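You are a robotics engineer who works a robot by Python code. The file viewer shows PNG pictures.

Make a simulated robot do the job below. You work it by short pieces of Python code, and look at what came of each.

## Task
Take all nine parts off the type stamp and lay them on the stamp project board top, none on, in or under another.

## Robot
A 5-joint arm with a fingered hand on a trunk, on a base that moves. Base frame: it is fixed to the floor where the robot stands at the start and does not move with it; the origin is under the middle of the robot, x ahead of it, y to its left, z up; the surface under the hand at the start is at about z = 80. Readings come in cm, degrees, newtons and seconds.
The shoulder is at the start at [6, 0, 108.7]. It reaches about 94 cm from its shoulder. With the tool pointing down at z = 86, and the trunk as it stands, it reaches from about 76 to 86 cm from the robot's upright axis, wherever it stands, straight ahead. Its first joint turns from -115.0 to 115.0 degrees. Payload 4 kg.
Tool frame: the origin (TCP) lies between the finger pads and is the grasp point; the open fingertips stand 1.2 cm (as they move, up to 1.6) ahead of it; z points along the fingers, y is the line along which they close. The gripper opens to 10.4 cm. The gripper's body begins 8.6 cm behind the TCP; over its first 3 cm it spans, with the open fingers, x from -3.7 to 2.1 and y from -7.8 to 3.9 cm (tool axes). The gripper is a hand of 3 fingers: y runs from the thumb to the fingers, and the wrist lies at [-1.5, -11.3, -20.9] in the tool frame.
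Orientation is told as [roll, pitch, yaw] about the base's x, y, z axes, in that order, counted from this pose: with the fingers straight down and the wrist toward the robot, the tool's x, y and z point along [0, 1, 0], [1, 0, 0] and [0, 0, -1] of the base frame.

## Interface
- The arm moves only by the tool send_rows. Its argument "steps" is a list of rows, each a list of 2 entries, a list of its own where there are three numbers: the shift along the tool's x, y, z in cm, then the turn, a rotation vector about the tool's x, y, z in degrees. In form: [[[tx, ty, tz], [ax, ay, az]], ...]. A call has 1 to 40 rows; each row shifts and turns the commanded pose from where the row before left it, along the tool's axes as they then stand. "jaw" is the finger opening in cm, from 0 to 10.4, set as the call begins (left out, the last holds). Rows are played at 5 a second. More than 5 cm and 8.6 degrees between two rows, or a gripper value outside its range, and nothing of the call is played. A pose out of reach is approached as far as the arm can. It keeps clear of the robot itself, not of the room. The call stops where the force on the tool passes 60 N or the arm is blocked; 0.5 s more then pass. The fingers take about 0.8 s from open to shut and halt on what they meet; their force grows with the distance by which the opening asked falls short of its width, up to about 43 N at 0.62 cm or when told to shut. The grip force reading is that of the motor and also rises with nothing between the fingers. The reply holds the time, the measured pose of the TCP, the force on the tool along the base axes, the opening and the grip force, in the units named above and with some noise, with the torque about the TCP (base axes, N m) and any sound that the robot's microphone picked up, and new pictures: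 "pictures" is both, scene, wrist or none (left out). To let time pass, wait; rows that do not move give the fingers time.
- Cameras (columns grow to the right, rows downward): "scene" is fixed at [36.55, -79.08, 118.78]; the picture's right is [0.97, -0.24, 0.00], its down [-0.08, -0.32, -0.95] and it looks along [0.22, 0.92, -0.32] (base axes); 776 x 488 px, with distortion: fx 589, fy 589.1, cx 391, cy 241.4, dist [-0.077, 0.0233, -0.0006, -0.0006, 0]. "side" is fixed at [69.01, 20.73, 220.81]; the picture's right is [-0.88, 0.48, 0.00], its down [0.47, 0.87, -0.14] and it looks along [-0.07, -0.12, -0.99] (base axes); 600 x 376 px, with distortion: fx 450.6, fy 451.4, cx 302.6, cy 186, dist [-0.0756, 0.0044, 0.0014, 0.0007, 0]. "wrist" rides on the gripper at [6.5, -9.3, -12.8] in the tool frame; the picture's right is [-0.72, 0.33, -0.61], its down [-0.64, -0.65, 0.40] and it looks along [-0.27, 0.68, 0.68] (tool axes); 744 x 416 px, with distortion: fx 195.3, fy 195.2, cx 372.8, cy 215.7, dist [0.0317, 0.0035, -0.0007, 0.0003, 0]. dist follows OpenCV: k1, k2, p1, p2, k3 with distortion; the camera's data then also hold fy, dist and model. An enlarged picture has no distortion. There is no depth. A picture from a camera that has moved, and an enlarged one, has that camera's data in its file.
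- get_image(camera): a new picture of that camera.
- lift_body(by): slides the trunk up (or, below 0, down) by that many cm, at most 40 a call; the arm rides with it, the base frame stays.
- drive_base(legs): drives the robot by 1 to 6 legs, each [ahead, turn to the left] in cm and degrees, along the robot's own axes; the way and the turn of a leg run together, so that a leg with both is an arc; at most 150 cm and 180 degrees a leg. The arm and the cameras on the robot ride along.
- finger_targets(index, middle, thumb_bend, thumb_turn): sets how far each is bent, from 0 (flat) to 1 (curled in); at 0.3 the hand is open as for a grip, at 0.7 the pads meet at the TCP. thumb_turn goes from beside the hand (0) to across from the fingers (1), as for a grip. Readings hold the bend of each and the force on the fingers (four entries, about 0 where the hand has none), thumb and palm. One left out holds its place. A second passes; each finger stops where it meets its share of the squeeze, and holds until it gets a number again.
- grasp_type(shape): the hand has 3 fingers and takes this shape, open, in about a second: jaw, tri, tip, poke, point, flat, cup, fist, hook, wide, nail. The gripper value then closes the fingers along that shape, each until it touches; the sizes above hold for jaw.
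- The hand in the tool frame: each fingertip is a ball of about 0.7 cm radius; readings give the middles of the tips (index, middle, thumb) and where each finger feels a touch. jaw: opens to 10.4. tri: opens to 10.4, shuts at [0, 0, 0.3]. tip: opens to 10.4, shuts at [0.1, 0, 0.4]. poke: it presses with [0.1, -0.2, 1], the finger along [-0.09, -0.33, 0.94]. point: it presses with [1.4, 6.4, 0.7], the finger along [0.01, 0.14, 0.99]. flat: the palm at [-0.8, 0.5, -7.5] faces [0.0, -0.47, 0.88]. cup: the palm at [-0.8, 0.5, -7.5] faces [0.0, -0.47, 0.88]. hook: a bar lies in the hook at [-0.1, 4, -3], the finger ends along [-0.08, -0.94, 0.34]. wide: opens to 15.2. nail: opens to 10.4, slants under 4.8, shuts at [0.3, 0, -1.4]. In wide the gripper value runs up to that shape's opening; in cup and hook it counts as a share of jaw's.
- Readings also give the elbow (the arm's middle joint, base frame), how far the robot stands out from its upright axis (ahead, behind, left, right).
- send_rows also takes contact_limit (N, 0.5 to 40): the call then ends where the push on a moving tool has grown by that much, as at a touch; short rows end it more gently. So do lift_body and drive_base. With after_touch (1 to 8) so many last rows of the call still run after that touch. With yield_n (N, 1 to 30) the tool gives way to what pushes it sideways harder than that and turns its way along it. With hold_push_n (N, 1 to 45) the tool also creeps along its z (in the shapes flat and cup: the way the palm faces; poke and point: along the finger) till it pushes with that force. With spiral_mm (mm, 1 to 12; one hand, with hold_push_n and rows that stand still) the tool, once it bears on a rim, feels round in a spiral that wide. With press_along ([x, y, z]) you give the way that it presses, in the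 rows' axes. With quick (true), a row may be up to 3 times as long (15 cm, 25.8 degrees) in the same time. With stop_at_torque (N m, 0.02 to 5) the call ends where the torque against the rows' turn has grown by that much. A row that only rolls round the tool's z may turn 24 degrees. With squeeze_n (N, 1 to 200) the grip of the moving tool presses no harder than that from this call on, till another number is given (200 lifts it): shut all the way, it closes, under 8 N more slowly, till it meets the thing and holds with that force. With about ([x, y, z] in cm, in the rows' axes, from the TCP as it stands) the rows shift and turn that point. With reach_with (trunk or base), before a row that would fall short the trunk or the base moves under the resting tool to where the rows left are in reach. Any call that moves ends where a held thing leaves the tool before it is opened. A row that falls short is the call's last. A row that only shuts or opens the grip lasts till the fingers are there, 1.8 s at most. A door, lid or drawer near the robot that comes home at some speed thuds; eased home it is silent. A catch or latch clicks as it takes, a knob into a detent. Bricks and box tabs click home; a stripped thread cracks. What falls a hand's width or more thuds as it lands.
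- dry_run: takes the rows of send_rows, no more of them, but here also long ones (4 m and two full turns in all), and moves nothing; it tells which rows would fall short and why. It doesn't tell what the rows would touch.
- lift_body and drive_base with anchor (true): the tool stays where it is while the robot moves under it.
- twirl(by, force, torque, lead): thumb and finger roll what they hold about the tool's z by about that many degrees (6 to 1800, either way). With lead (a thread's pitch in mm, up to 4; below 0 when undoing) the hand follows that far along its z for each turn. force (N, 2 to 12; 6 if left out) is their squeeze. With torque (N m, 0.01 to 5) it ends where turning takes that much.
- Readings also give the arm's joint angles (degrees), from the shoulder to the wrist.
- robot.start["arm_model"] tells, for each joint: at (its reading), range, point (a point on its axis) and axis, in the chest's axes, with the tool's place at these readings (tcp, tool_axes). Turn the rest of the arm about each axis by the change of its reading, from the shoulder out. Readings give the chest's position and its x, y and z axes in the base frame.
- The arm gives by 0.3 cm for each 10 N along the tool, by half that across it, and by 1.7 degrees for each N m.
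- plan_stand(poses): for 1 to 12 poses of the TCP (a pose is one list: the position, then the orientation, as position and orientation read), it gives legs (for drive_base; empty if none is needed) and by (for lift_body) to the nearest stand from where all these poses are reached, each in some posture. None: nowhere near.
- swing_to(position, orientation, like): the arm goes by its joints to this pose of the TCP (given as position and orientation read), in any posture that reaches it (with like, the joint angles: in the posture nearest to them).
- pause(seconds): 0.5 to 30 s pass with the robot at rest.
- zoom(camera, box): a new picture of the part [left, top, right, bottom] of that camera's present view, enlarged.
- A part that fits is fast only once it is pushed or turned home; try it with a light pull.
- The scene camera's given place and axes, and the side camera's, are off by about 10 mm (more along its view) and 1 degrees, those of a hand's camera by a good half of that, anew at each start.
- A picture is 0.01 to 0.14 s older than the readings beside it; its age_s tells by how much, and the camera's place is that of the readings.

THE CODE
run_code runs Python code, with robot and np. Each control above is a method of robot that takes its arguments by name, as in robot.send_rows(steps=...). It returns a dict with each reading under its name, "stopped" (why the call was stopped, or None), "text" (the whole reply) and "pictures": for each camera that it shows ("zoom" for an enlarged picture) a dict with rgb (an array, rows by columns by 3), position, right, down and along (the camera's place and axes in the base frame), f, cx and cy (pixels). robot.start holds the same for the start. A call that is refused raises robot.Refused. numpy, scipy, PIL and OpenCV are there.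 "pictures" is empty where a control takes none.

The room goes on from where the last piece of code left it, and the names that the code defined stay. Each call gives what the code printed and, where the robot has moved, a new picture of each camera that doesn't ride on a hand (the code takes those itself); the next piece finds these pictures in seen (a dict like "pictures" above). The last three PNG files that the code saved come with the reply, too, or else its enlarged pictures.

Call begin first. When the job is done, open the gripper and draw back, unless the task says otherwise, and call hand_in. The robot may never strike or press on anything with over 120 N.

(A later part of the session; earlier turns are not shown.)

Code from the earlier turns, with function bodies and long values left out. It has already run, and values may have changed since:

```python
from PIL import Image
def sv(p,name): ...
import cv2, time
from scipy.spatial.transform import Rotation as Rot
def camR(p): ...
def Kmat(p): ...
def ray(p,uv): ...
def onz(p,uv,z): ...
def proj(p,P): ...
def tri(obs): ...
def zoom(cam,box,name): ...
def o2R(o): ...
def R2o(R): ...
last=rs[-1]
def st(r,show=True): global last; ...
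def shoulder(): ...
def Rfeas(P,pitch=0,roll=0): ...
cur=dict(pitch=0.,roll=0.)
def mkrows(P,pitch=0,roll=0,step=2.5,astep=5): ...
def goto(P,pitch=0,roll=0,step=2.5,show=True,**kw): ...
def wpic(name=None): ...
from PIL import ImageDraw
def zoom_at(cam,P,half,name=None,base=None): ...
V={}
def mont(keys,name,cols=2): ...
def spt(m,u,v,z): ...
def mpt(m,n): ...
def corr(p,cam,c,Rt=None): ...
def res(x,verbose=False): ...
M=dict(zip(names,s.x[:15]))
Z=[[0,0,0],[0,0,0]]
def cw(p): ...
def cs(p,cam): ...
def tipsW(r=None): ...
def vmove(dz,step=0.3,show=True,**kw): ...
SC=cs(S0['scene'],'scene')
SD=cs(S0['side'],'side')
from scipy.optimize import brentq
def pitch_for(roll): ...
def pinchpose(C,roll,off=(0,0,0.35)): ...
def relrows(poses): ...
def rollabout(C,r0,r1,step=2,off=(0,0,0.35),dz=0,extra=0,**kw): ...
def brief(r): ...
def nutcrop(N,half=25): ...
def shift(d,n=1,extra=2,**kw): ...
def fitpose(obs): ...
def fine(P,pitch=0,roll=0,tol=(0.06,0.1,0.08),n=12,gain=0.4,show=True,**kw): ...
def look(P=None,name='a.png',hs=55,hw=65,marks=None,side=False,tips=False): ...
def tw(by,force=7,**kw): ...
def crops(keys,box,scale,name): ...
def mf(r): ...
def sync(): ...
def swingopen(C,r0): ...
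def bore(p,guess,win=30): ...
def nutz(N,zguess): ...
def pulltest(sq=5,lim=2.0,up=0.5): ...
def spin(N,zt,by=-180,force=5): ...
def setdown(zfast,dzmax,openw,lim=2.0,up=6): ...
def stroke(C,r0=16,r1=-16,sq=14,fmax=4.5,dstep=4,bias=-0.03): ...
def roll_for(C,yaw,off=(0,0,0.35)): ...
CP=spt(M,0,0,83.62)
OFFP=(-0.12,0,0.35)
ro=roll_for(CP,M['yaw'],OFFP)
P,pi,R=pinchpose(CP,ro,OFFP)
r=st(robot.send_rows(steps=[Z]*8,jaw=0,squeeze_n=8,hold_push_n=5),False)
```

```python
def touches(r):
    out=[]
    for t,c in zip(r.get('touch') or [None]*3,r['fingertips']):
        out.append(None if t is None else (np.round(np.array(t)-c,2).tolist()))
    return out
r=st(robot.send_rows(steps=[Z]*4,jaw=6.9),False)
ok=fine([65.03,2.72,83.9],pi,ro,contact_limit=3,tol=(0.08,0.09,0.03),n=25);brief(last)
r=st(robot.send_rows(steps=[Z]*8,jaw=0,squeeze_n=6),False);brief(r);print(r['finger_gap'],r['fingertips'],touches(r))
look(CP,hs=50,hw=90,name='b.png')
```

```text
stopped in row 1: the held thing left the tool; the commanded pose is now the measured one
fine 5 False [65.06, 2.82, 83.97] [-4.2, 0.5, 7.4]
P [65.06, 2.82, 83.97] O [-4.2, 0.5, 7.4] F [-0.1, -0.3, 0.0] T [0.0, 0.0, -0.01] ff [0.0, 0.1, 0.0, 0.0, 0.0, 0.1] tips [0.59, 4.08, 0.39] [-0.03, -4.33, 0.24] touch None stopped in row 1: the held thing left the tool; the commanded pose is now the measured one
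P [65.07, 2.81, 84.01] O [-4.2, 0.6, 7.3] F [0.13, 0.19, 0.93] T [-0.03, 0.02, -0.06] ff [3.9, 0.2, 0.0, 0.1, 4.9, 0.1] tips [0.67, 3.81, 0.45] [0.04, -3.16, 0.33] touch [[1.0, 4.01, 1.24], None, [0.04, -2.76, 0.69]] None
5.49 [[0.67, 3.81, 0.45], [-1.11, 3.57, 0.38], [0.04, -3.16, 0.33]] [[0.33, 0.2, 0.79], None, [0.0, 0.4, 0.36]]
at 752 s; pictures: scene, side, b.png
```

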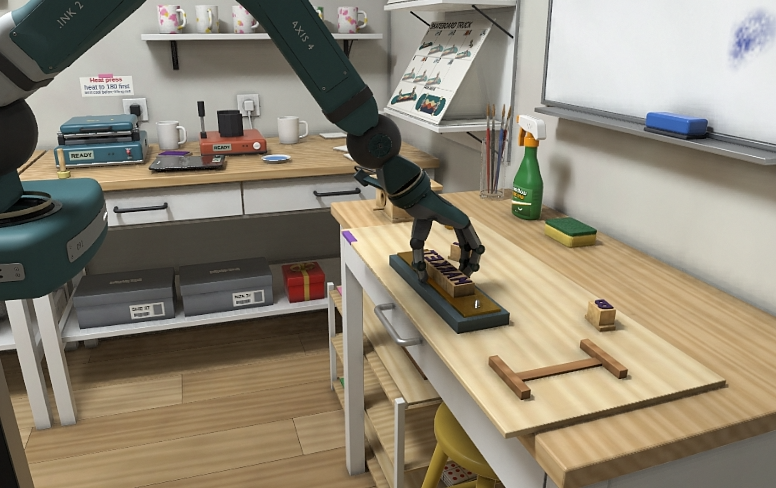

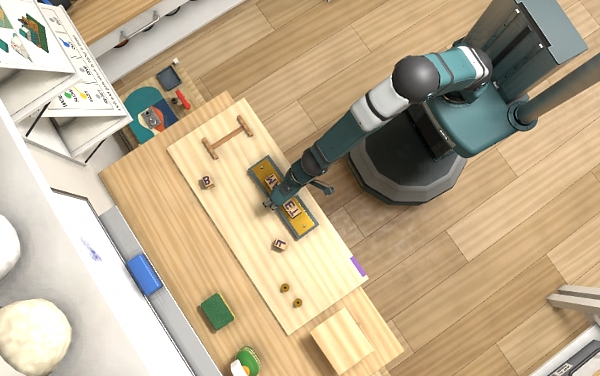

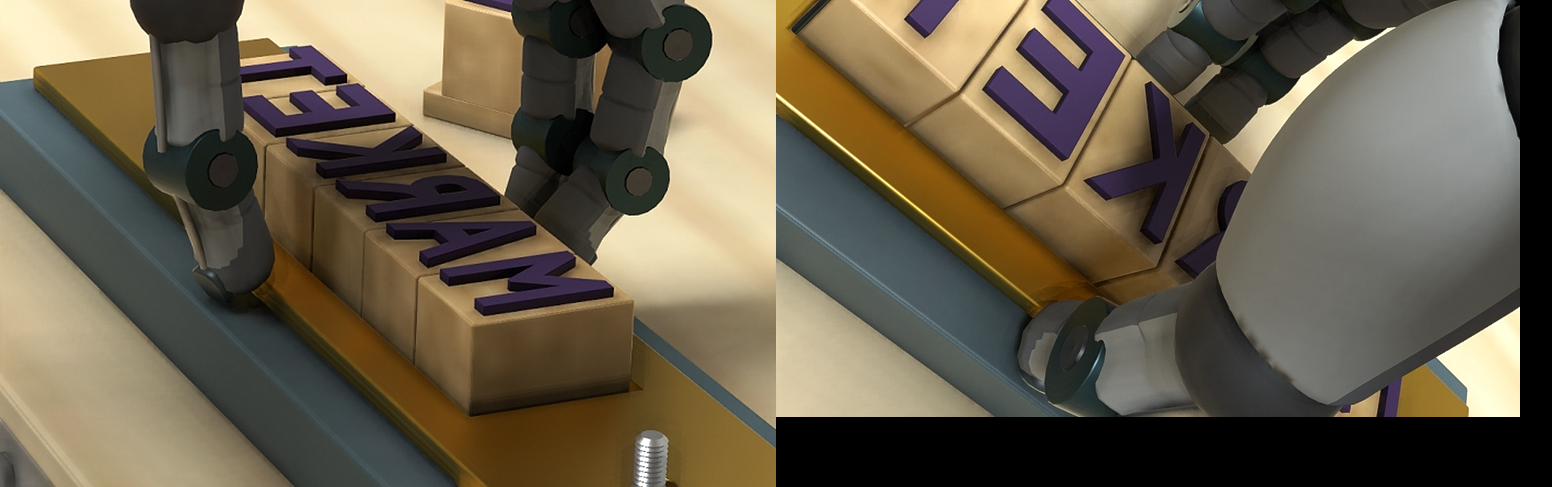

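```python
def mv(P,pitch=0,roll=0,**kw):
    for i in range(3):
        r=goto(P,pitch,roll,show=False,**kw)
        if not(r['stopped'] and 'held thing left' in r['stopped'] and last['finger_force']<1): break
        sync()
    if r['stopped']: brief(r)
    return r
def release(w):
    st(robot.send_rows(steps=[Z]*4,jaw=w),False);st(robot.pause(seconds=1.0),False)
def dragA(d,dyaw,v=-10.3):
    G0=spt(M,0,v,82.1);G1=G0+np.array([d[0],d[1],0])
    r0=roll_for(G0,M['yaw']);r1=roll_for(G1,M['yaw']+dyaw)
    P,pi,R=pinchpose(G0,r0)
    mv(P+[0,0,7],pi,r0,jaw=10.4);mv(P+[0,0,2.6],pi,r0,step=1,contact_limit=3);fine(P+[0,0,2.6],pi,r0,tol=0.2,show=False)
    r=mv(P,pi,r0,step=0.3,contact_limit=3)
    if r['stopped']: return False
    r=st(robot.send_rows(steps=[Z]*6,jaw=0,squeeze_n=9),False);print('grip',r['finger_gap'])
    if r['finger_gap']>7:
        ps=[]
        for t in np.linspace(0,1,21):
            P,pi,R=pinchpose(G0+(G1-G0)*t,r0+(r1-r0)*t);ps.append((P,R))
        r=st(robot.send_rows(steps=relrows(ps)+[Z]*2,contact_limit=15),False);brief(r)
    release(10.2);sync()
    p=np.array(last['position']);mv(p+[0,0,6],cur['pitch'],cur['roll'],step=0.6,contact_limit=4)
    return True
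def survey():
    mv([70,-15,95]);st(robot.pause(seconds=0.5),False)
    V['s1']=cs(zoom_at('scene',spt(M,0,-2,83),80,base=SC),'scene')
    V['d1']=cs(zoom_at('side',spt(M,0,0,83),72,base=SD),'side')
    V['ww']=cw(wpic())
    V['w1']=cw(zoom_at('wrist',spt(M,-1,-9,83.5),100,base=V['ww']))
    mont(['s1','d1','w1'],'a.png')
release(7.2);sync()
p=np.array(last['position']);mv(p+[0,0,5.5],cur['pitch'],cur['roll'],step=0.6,contact_limit=4)
if dragA((-2.9,0.2),-6.1): survey()
```

```text
grip 7.97
P [63.71, -7.4, 82.44] O [-7.3, 0.1, 1.6] F [6.48, -1.42, 1.25] T [-0.03, 0.0, 0.12] ff [4.6, 7.5, 0.0, 0.0, 5.5, 0.1] tips [0.52, 5.12, 0.56] [0.02, -4.0, 0.32] touch [[0.56, 4.5, -0.38], [-1.24, 4.44, 0.43], [0.12, -3.42, 0.31]] None
at 779 s; pictures: scene, side, a.png
```

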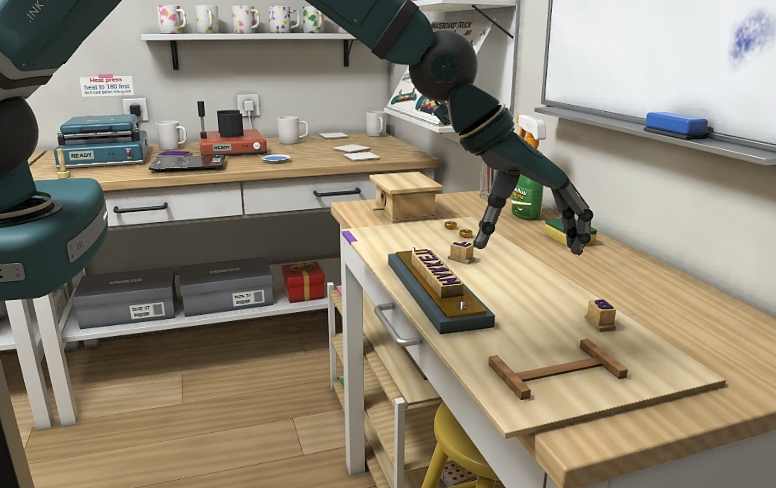

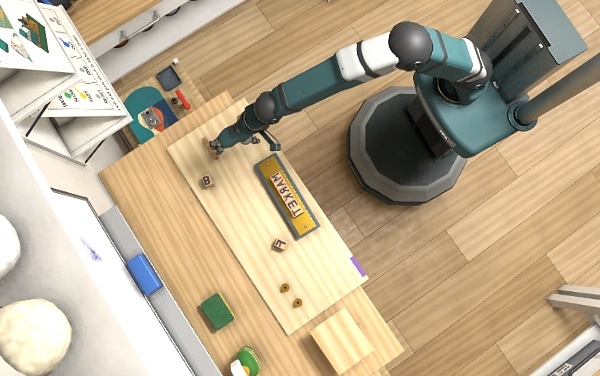

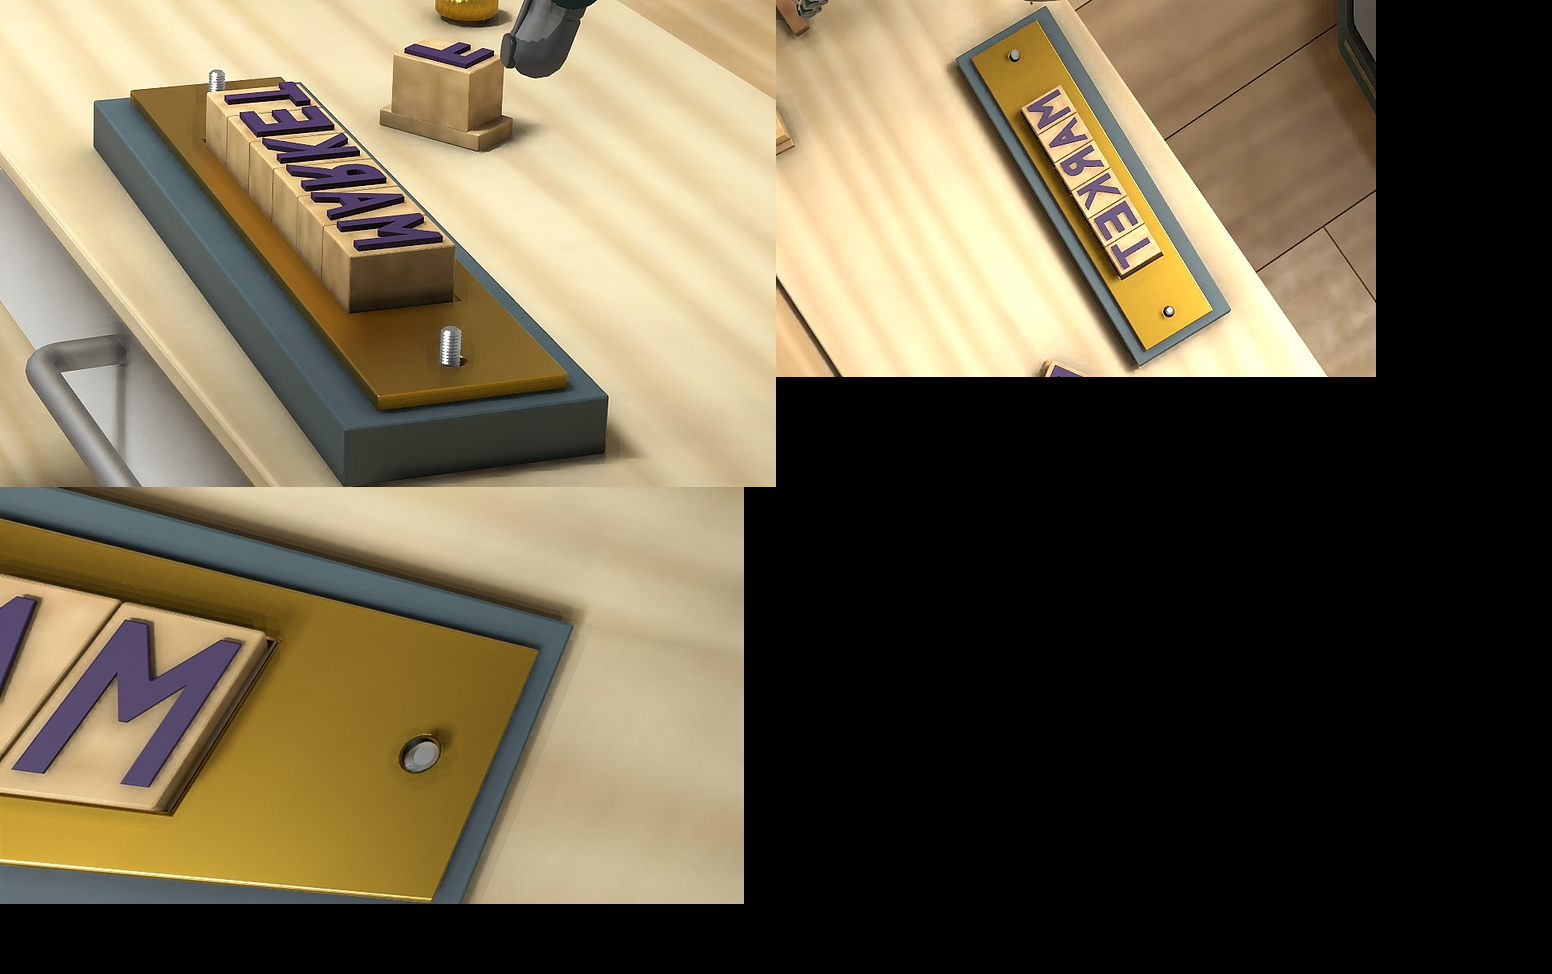

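```python
fitpose({'s1':((0,0),dict(pA0=(380,397),pA1=(567,374),bA0=(345,430),bA1=(608,396),bB0=(93,100),pB0=(130,90),pB1=(280,78))),
'd1':((776,0),dict(bA0=(1045,6),bA1=(955,57),bB0=(1231,311),bB1=(1141,364),pA0=(1036,19),pA1=(971,56),pB0=(1213,311),pB1=(1148,349))),
'w1':((0,487),dict(pA0=(432,900),pA1=(539,651),bA1=(574,624)))})
CP=spt(M,0.04,0,83.58)
ro=roll_for(CP,M['yaw'],OFFP);P,pi,R=pinchpose(CP,ro,OFFP);print(ro,P,R2o(R))
```

```text
s1 [[-3.3, 1.7], [-2.1, 0.9], [2.6, 0.4], [1.6, 0.5], [1.7, 0.6], [-0.9, 1.4], [-1.2, -0.8]]
d1 [[1.0, 0.5], [0.7, 2.4], [-0.9, -1.2], [-2.4, 1.3], [1.7, 1.1], [1.3, 2.4], [-0.1, -1.9], [-1.4, 0.3]]
w1 [[-0.1, 0.7], [-0.5, -0.5], [1.2, -3.0]]
pose [63.88  2.8   2.57] moved [-0.95 -0.46 -3.08] [64.38 -8.33 84.35] [63.38 13.94 84.35]
-1.4167595499188987 [63.91  2.93 83.93] [-0.85  0.    2.57]
at 779 s; pictures: none, as the robot has not moved
```

```python
def fine(P,pitch=0,roll=0,tol=(0.06,0.1,0.08),n=12,gain=0.4,show=True,atol=None,**kw):
    P=np.array(P,float);tol=np.array(tol)*np.ones(3);ok=False
    for i in range(n+1):
        st(robot.pause(seconds=0.5),False)
        Rm=o2R(last['orientation']);e=P-last['position'];et=Rm.T@e
        ae=Rot.from_matrix(Rm.T@Rfeas(P,pitch,roll)).as_rotvec(degrees=True)
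        ok=bool(np.all(np.abs(et)<=tol)) and (atol is None or np.abs(ae[:2]).max()<=atol)
        if ok or i==n: break
        g=gain if np.linalg.norm(e)<0.35 else 0.85
        rows=mkrows(np.array(last['position'])+g*e,pitch,roll)
        if np.linalg.norm(rows[0][1])<0.8: rows[0][1]=(0.4*np.array(rows[0][1])).tolist()
        r=st(robot.send_rows(steps=rows,**kw),False)
        if r['stopped'] and not('held thing left' in r['stopped'] and r['finger_force']<1): print(r['stopped']);break
    cur.update(pitch=pitch,roll=roll)
    if show: print('fine',i,ok,last['position'],last['orientation'])
    return ok
ro=-0.8;P,pi,R=pinchpose(CP,ro,OFFP)
mv(P+[0,0,7],pi,ro,jaw=6.9);mv(P+[0,0,1.2],pi,ro,step=0.8,contact_limit=3);fine(P+[0,0,1.2],pi,ro,tol=0.15,show=False)
mv(P+[0,0,0.2],pi,ro,step=0.2,contact_limit=3)
def trygrip(z,sq=6):
    ok=fine([P[0],P[1],z],pi,ro,contact_limit=3,tol=(0.1,0.1,0.035),atol=0.3,n=40)
    r=st(robot.send_rows(steps=[Z]*8,jaw=0,squeeze_n=sq),False);brief(r);print(r['finger_gap'],r['fingertips'],touches(r))
    return r
r=trygrip(83.92)
look(CP,hs=50,hw=90,name='b.png')
```

```text
fine 5 True [63.81, 3.0, 83.92] [-0.6, 0.1, 2.2]
P [64.03, 2.86, 84.28] O [-0.6, 0.0, 2.2] F [0.1, -0.11, 1.74] T [0.0, 0.07, -0.01] ff [2.9, 0.0, 0.0, 0.0, 4.3, 0.0] tips [0.68, 3.15, 0.49] [0.04, -2.93, 0.32] touch [[0.58, 2.88, 0.88], None, [0.03, -2.87, 0.99]] None
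4.66 [[0.68, 3.15, 0.49], [-1.08, 3.27, 0.38], [0.04, -2.93, 0.32]] [[-0.1, -0.27, 0.39], None, [-0.01, 0.06, 0.67]]
at 796 s; pictures: scene, side, b.png
```

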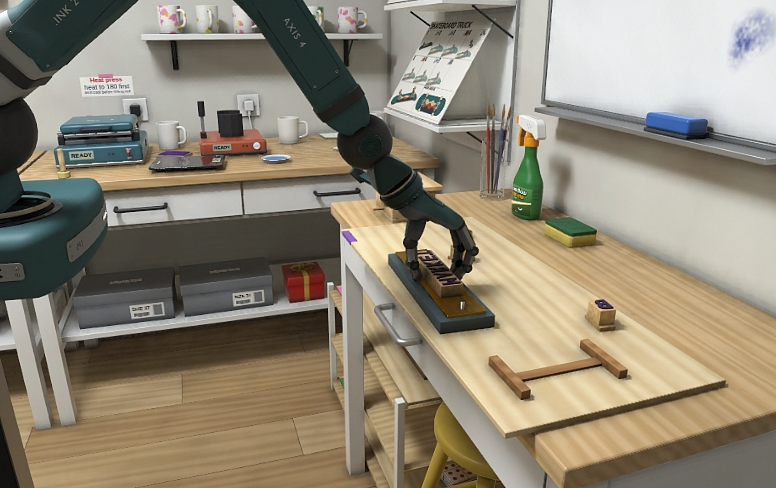

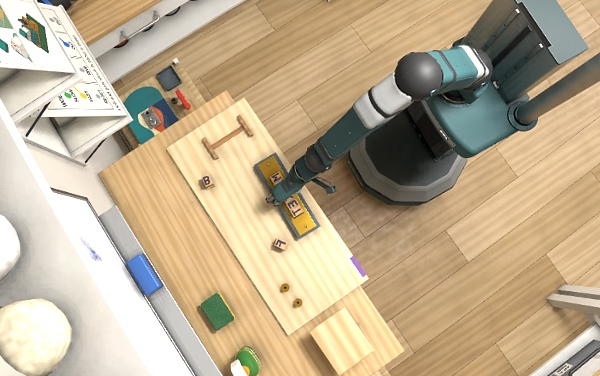

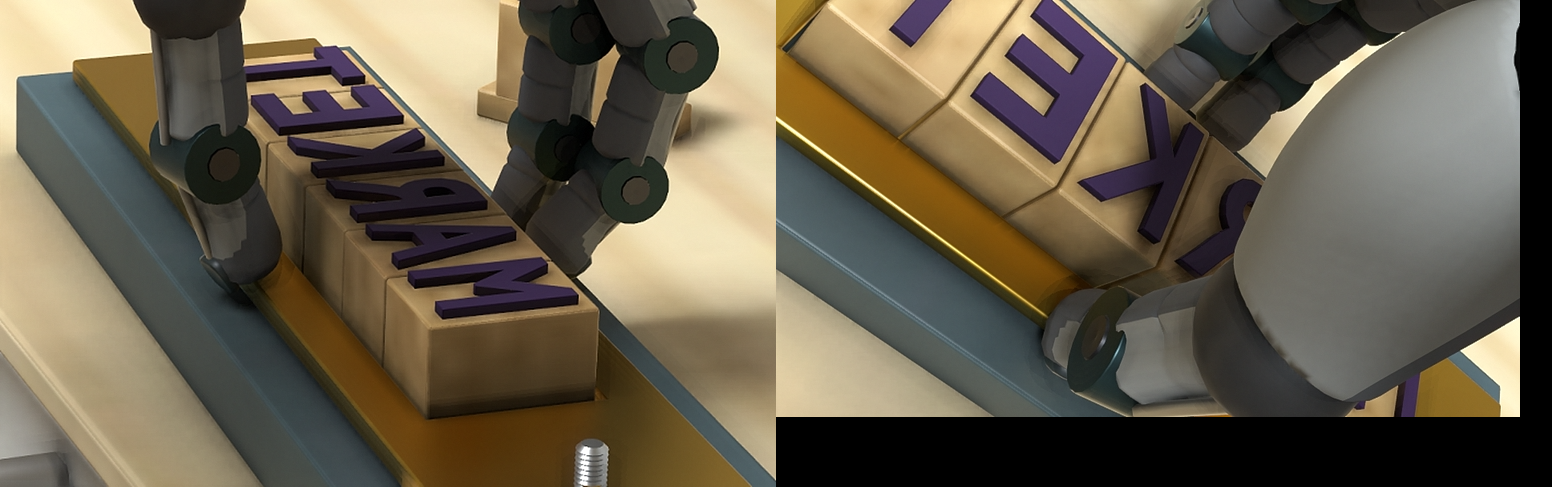

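```python
def tipsU(r=None):
    a=np.radians(M['yaw']);T=tipsW(r)-np.array([M['cx'],M['cy'],0])
    return np.c_[T[:,0]*np.cos(a)+T[:,1]*np.sin(a),-T[:,0]*np.sin(a)+T[:,1]*np.cos(a),T[:,2]]
release(6.5)
fine([P[0],P[1],84.35],pi,ro,contact_limit=3,tol=(0.1,0.08,0.1),atol=0.3,n=30)
for k in range(12):
    r=st(robot.send_rows(steps=[Z]*5,jaw=5.75+0.01*(k%2)),False);U=tipsU()
    w=(U[:2,0].mean()-U[2,0])/2
    print(r['finger_gap'],U[:,0],w)
    if 3.5<w<3.6 and abs(U[0,0]-U[1,0])<0.15: break
    st(robot.send_rows(steps=[Z]*2,jaw=6.4),False)
r=st(robot.send_rows(steps=[Z]*10,hold_push_n=5),False);brief(r);print(r['finger_gap'],tipsU(),touches(r))
```

```text
fine 12 True [63.91, 2.86, 84.45] [-0.4, 0.1, 2.0]
5.78 [ 3.58  3.66 -3.68] 3.648632715368718
5.74 [ 3.62  3.66 -3.68] 3.65890436829329
5.78 [ 3.59  3.58 -3.69] 3.6408632079793897
5.84 [ 3.59  3.64 -3.64] 3.6261542858112086
5.78 [ 3.69  3.59 -3.58] 3.613090137580963
5.79 [ 3.69  3.56 -3.63] 3.630759373247756
5.83 [ 3.66  3.62 -3.7 ] 3.6733393461124892
5.82 [ 3.61  3.61 -3.7 ] 3.6585899018801484
5.75 [ 3.62  3.6  -3.63] 3.623264807562988
5.72 [ 3.66  3.66 -3.58] 3.623590428499666
5.75 [ 3.65  3.71 -3.56] 3.6237935876139504
5.76 [ 3.68  3.65 -3.63] 3.651215179763974
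P [63.89, 2.98, 83.9] O [-0.5, -0.3, 2.0] F [-0.59, 0.16, 3.08] T [-0.04, -0.17, 0.0] ff [0.0, 4.7, 0.0, 0.0, 0.3, 0.0] tips [0.61, 3.79, 0.39] [0.01, -4.02, 0.3] touch [None, [-0.85, 3.79, 1.1], None] None
6.51 [[ 3.82  0.74 83.52]
 [ 3.85 -0.92 83.56]
 [-4.    0.22 83.58]] [None, [0.2, -0.05, 0.73], None]
at 842 s; pictures: scene, side
```

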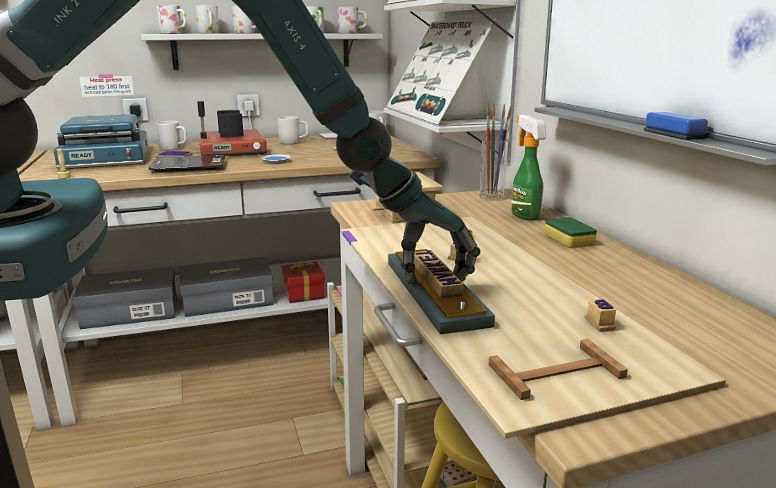

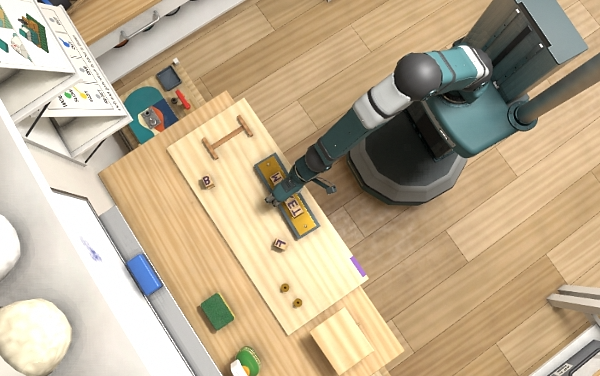

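```python
vmove(0.55,0.15,show=False)
fine([P[0],P[1],84.35],pi,ro,contact_limit=3,tol=(0.1,0.08,0.1),atol=0.3,n=30)
r=st(robot.send_rows(steps=[Z]*5,jaw=5.62),False);print(r['finger_gap'],tipsU())
r=st(robot.send_rows(steps=[Z]*12,hold_push_n=7),False);brief(r);print(r['finger_gap'],tipsU(),touches(r))
look(CP,hs=50,hw=90,name='b.png')
```

```text
fine 5 True [63.88, 2.84, 84.31] [-0.4, 0.0, 2.0]
5.61 [[ 3.46  0.61 83.96]
 [ 3.44 -1.05 83.91]
 [-3.64  0.   83.99]]
P [63.97, 2.85, 83.77] O [-0.4, -0.3, 2.0] F [0.34, -0.65, 5.72] T [0.01, -0.11, -0.04] ff [0.4, 4.0, 0.0, 0.0, 0.7, 0.0] tips [0.62, 3.46, 0.25] [-0.01, -3.7, 0.24] touch [[0.87, 3.27, 0.91], [-0.75, 3.4, 1.08], [0.42, -4.12, 1.12]] None
5.56 [[ 3.56  0.63 83.53]
 [ 3.55 -1.1  83.47]
 [-3.6   0.07 83.51]] [[0.25, -0.19, 0.66], [0.36, -0.06, 0.75], [0.43, -0.42, 0.88]]
at 853 s; pictures: scene, side, b.png
```

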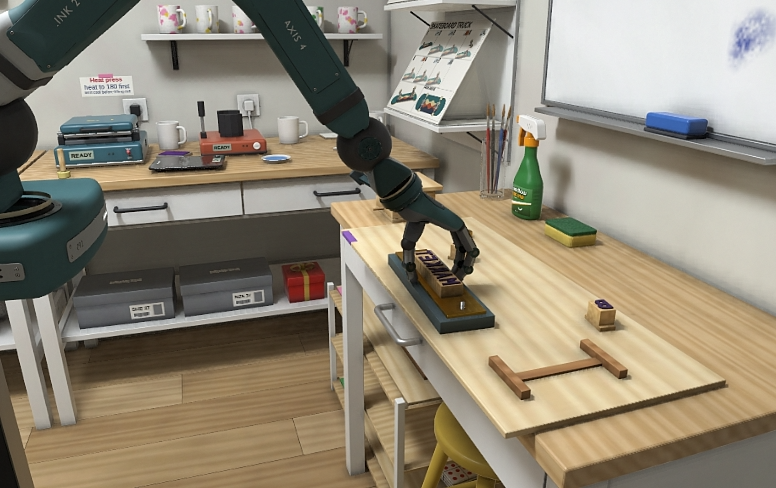

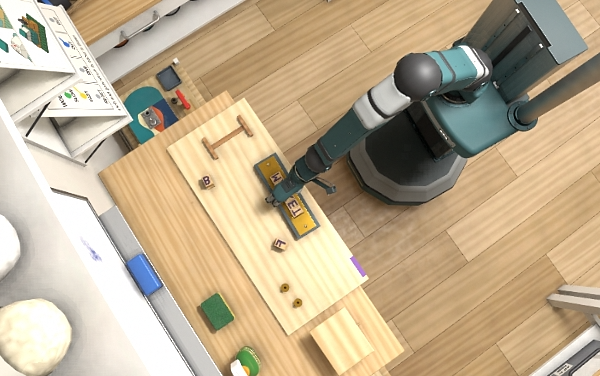

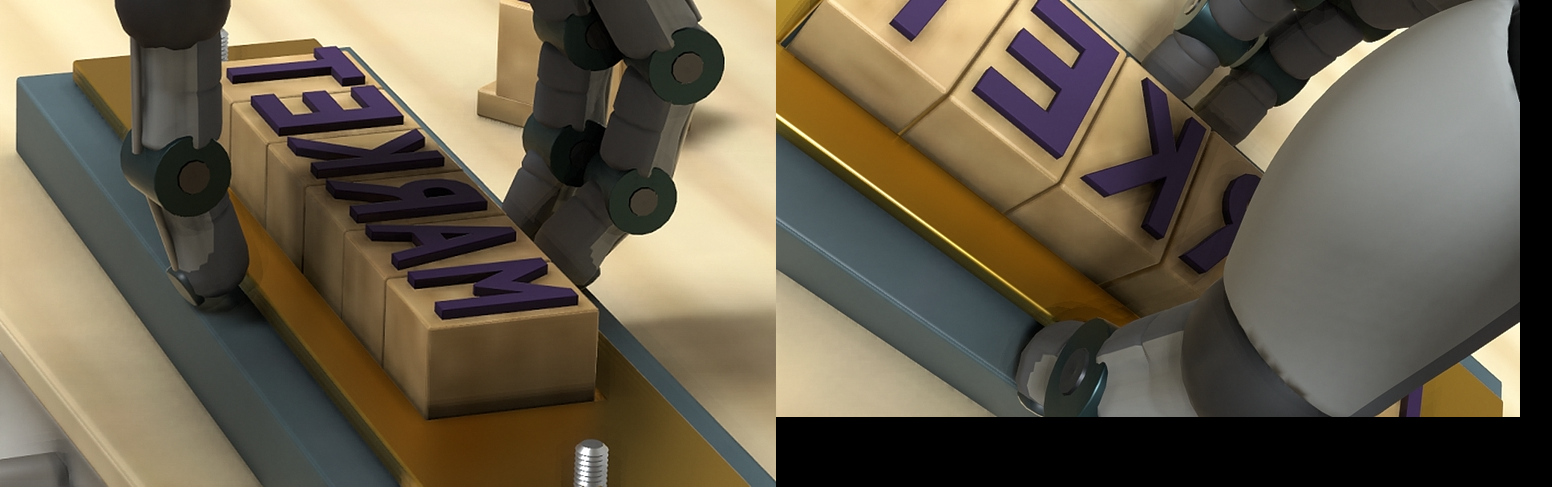

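```python
r=st(robot.send_rows(steps=[Z]*8,jaw=0,squeeze_n=10,hold_push_n=7),False);brief(r);print(r['finger_gap'],r['finger_force'],tipsU(),touches(r))
look(CP,hs=50,hw=90,name='b.png')
```

```text
P [63.94, 2.82, 83.82] O [-0.4, -0.3, 2.0] F [0.68, 0.45, 7.16] T [0.01, -0.05, 0.0] ff [3.8, 3.4, 0.0, 0.0, 5.1, 0.0] tips [0.56, 3.28, 0.41] [-0.02, -3.37, 0.23] touch [[0.69, 2.93, 0.7], [-0.85, 3.07, 0.92], [0.11, -3.08, 0.78]] None
5.21 4.8 [[ 3.35  0.54 83.42]
 [ 3.53 -1.11 83.45]
 [-3.31  0.03 83.57]] [[0.13, -0.35, 0.29], [0.24, -0.41, 0.52], [0.13, 0.29, 0.55]]
at 855 s; pictures: scene, side, b.png
```

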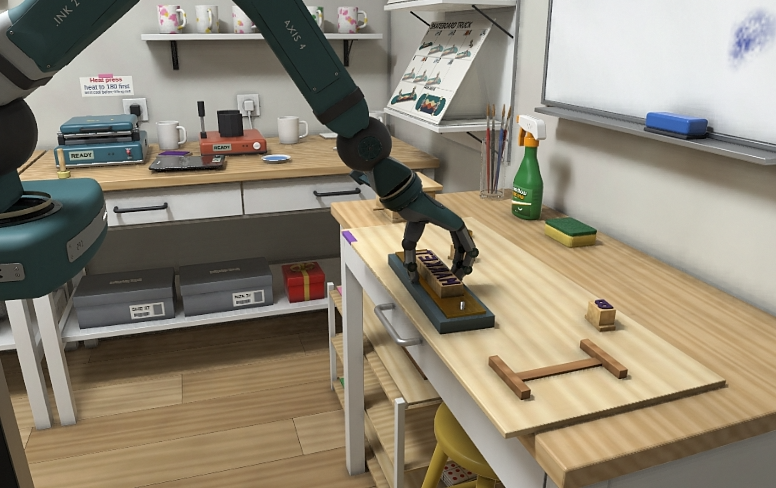

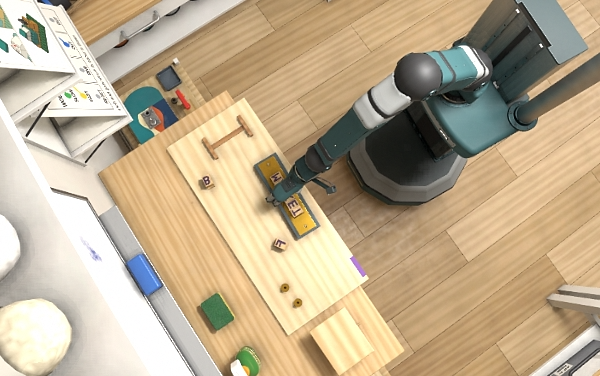

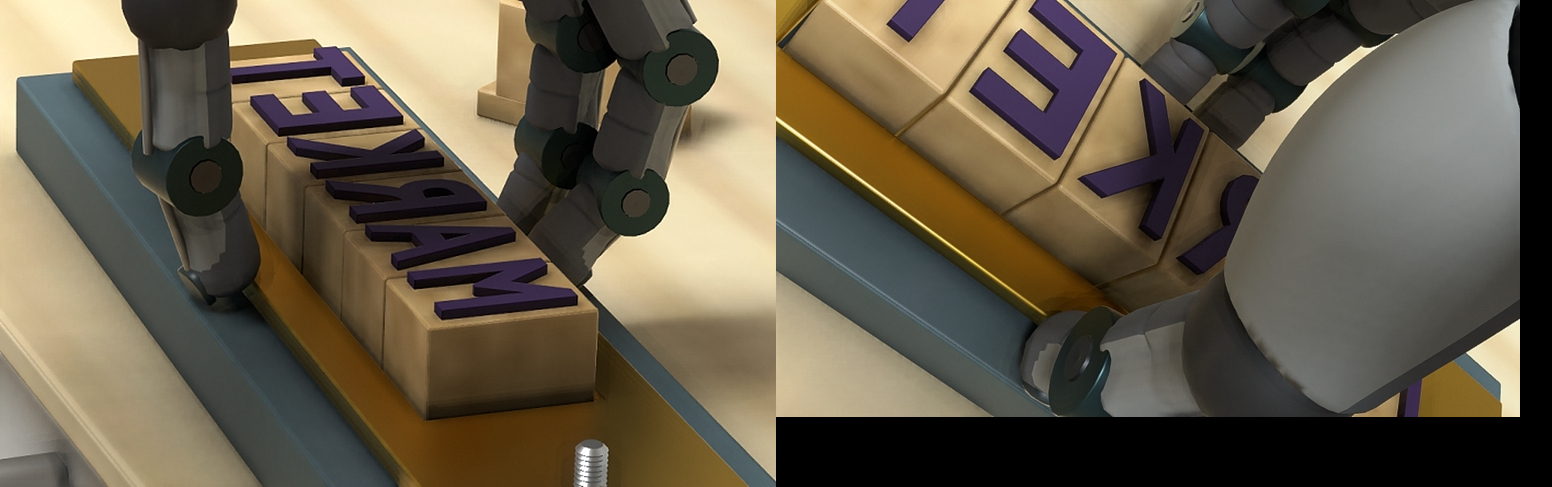

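```python
for k in range(7):
    r=shift([0,0,0.12],extra=3)
    print(r['position'],mf(r),r['finger_gap'],r['finger_force'],r['finger forces'],touches(r),r['stopped'])
    if r['stopped'] or r['finger_gap']<4.6: break
look(CP,hs=70,hw=90,name='b.png')
```

```text
[64.01, 2.94, 83.95] [-0.11 -0.15  4.69] 5.2 4.8 [3.0, 2.8, 0.1, 0.0, 4.3, 0.0] [[-0.02, -0.39, 0.31], [0.04, -0.3, 0.49], [0.0, 0.51, 0.46]] None
[63.96, 2.92, 83.99] [1.54 0.82 3.02] 5.2 5.0 [2.8, 1.7, 0.1, 0.1, 3.1, 0.0] [[-0.01, -0.38, 0.26], [-0.05, -0.54, 0.25], [0.06, 0.44, 0.45]] None
[63.95, 2.89, 84.27] [ 1.39 -0.01  4.62] 4.39 8.8 [4.3, 3.9, 0.0, 0.1, 5.5, 0.0] [[0.18, -0.03, 0.83], [-0.17, 0.01, 0.73], [-0.4, -0.05, 0.9]] None
at 858 s; pictures: scene, side, b.png
```

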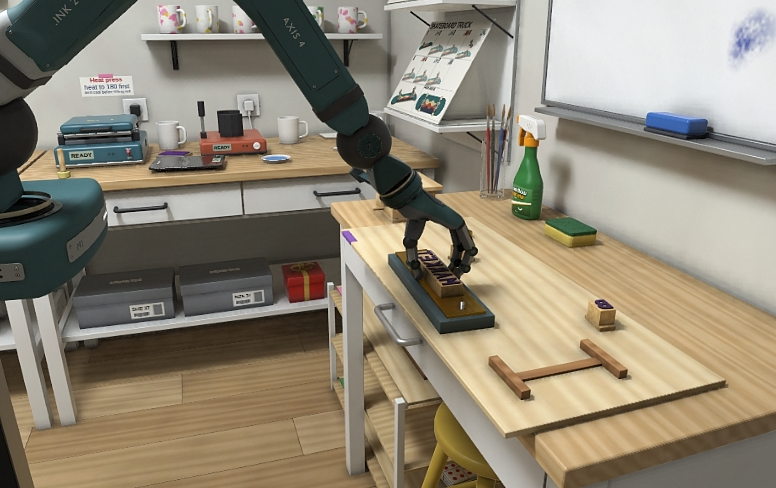

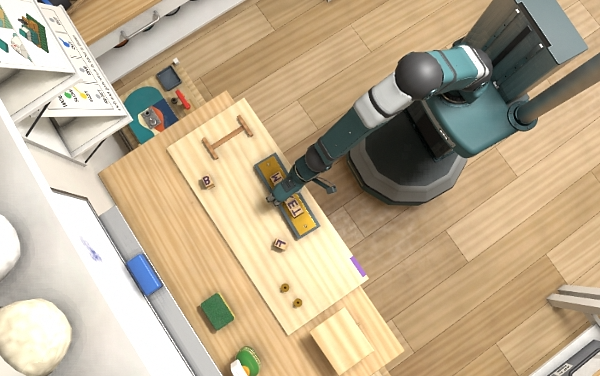

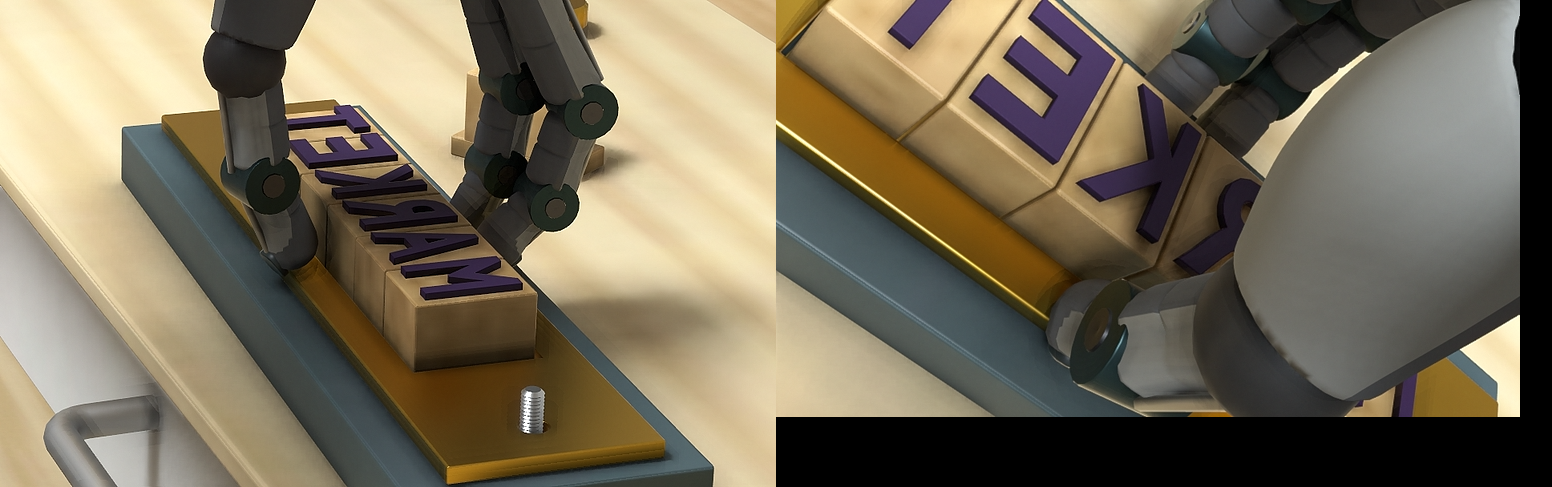

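```python
release(6.4);sync()
p=np.array(last['position']);mv(p+[0,0,5.5],cur['pitch'],cur['roll'],step=0.6,contact_limit=4)
mv([72,-6,89])
r=st(robot.grasp_type(shape='nail'))
ks=[]
def shot(key):
    q=cs(zoom_at('scene',np.array(last['position'])+[0,0,2],60,base=SC),'scene');V['raw'+key]=q
    im=Image.fromarray(q['rgb'].astype(np.uint8));d=ImageDraw.Draw(im)
    R=o2R(last['orientation']);P0=np.array(last['position'])
    for y in (-2.86,-1.67,1.67,2.86):
        a,b=proj(q,[P0+R@[0,y,-4],P0+R@[0,y,1]]);d.line([*a,*b],fill='yellow')
    for z in (-3,-2,-1,0,1):
        a,b=proj(q,[P0+R@[0,-5,z],P0+R@[0,5,z]]);d.line([*a,*b],fill='cyan' if z else 'red')
    d.text((5,5),key,fill='red');V[key]=dict(rgb=np.array(im));ks.append(key)
for g in (5.6,5.3,5.0,4.7):
    st(robot.send_rows(steps=[Z]*2,jaw=6.2),False)
    r=st(robot.send_rows(steps=[Z]*5,jaw=g),False);print(g,r['finger_gap'],r['fingertips'],r['bend']);shot(f'g{g}')
st(robot.send_rows(steps=[Z]*2,jaw=6.2),False);st(robot.send_rows(steps=[Z]*5,jaw=5.3),False)
r=st(robot.finger_targets(middle=1.0),False);print(r['finger_gap'],r['fingertips'],r['bend'],r['shape']);shot('m1')
b=r['bend']
r=st(robot.finger_targets(index=b[0]+0.04,thumb_bend=b[2]+0.04),False);print(r['finger_gap'],r['fingertips'],r['bend'],r['shape']);shot('m2')
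mont(ks,'a.png')
```

```text
t 865.9 P [71.9, -6.23, 88.85] O [-0.2, 0.4, -6.4] F [0.6, 0.7, -0.3] gap 9.31 ff 0.1 stop None
5.6 5.58 [[0.04, 3.39, -0.87], [-0.94, -0.39, -4.67], [-0.02, -3.59, -0.95]] [0.54, 0.93, 0.38, 1.0]
5.3 5.31 [[-0.01, 3.26, -1.0], [-0.94, -0.39, -4.67], [-0.04, -3.47, -1.15]] [0.56, 0.93, 0.38, 1.0]
5.0 5.08 [[-0.01, 3.29, -1.19], [-0.94, -0.39, -4.67], [0.1, -3.23, -1.26]] [0.58, 0.93, 0.38, 1.0]
4.7 4.76 [[0.11, 3.02, -1.36], [-0.94, -0.39, -4.67], [0.04, -3.08, -1.41]] [0.61, 0.93, 0.39, 1.0]
5.33 [[-0.08, 3.42, -1.0], [-1.01, -0.67, -5.66], [0.02, -3.52, -1.11]] [0.55, 0.99, 0.38, 1.0] fingers
4.07 [[0.65, 2.6, -0.42], [-1.03, -0.69, -5.66], [-0.35, -3.04, -0.82]] [0.61, 1.0, 0.37, 1.0] fingers
at 881 s; pictures: scene, side, a.png
```

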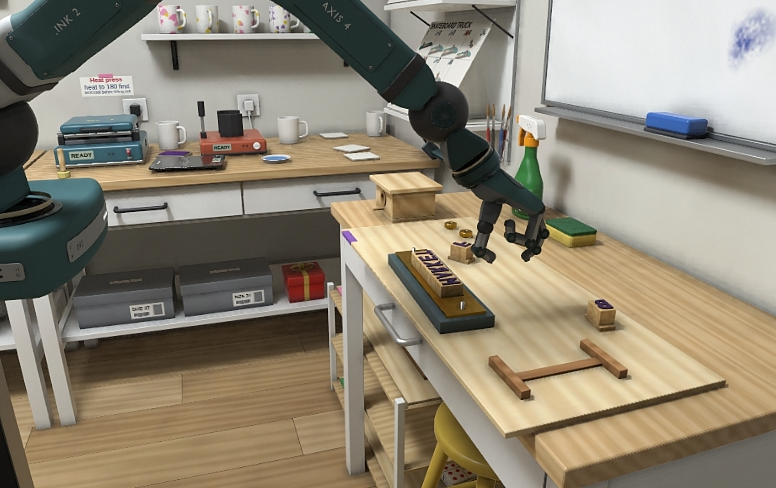

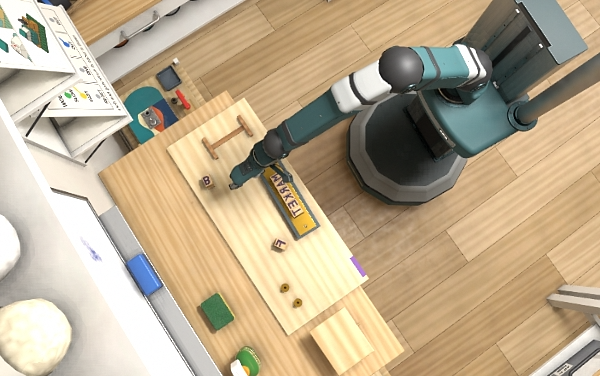

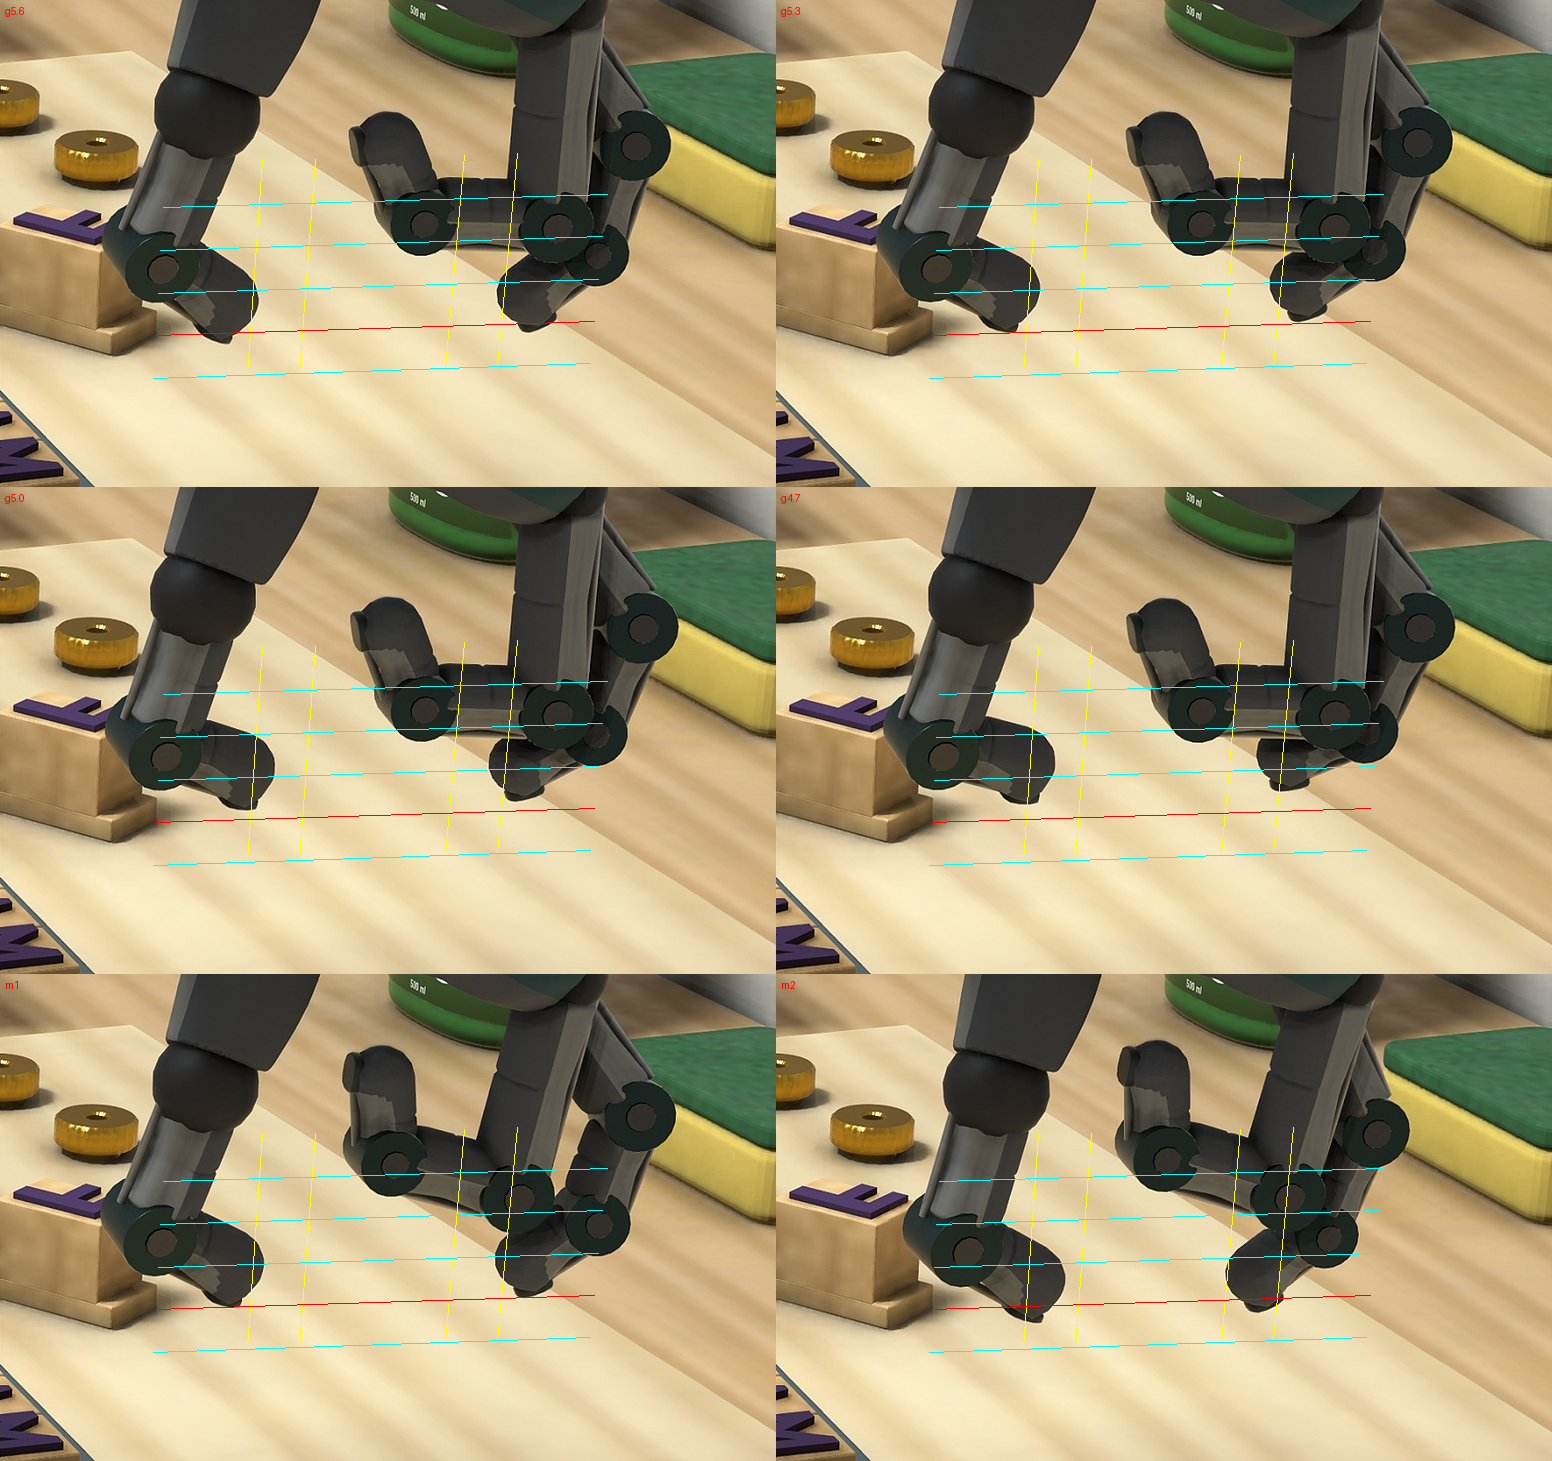

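```python
r=st(robot.grasp_type(shape='jaw'))
CL=spt(M,0,0,84.35)
ro=roll_for(CL,M['yaw']);P,pi,R=pinchpose(CL,ro);print(ro,P)
mv(P+[0,-6,8],0,0,jaw=4.8);st(robot.pause(seconds=0.5),False)
w=cw(wpic());V['q1']=cw(zoom_at('wrist',spt(M,0,0,84.9),120,base=w))
mv(P+[3,-4,8],0,0);st(robot.pause(seconds=0.5),False)
w=cw(wpic());V['q2']=cw(zoom_at('wrist',spt(M,0,0,84.9),120,base=w))
def rect(q,c,z,yaw,hu=5,hv=14,s=50):
    a=np.radians(yaw);vs=np.arange(hv,-hv,-1/s);us=np.arange(hu,-hu,-1/s)
    VV,UU=np.meshgrid(vs,us)
    Pts=np.c_[c[0]+UU.ravel()*np.cos(a)-VV.ravel()*np.sin(a),c[1]+UU.ravel()*np.sin(a)+VV.ravel()*np.cos(a),np.full(UU.size,z)]
    Q=(Pts-q['position'])@camR(q).T;x=Q[:,0]/Q[:,2];y=Q[:,1]/Q[:,2]
    if 'dist' in q:
        k1,k2,p1,p2,k3=q['dist'];r2=x*x+y*y;f=1+k1*r2+k2*r2*r2
        x,y=x*f+2*p1*x*y+p2*(r2+2*x*x),y*f+p1*(r2+2*y*y)+2*p2*x*y
    mx=(x*q['f']+q['cx']).reshape(UU.shape).astype(np.float32);my=(y*q.get('fy',q['f'])+q['cy']).reshape(UU.shape).astype(np.float32)
    return cv2.remap(q['rgb'].astype(np.uint8),mx,my,cv2.INTER_CUBIC)
def lettersview(keys,name,z=84.95,s=70):
    ims=[]
    for k in keys:
        im=Image.fromarray(rect(V[k],(M['cx'],M['cy']),z,M['yaw'],3,9,s));d=ImageDraw.Draw(im)
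        for i in range(7):
            x=(9-(-7.2+2.4*i))*s
            for u in (-1.67,1.67): y=(3-u)*s;d.line([x-6,y,x+6,y],fill='red');d.line([x,y-6,x,y+6],fill='red')
        ims.append(np.array(im))
    Image.fromarray(np.vstack(ims)).save(name)
lettersview(['q1','q2','d1'],'a.png')
```

```text
t 882.2 P [71.9, -6.22, 88.85] O [-0.2, 0.4, -6.4] F [1.1, 0.7, -0.4] gap 9.4 ff 0.1 stop None
-1.5549060840423694 [63.88  2.81 84.7 ]
at 885 s; pictures: scene, side, a.png
```

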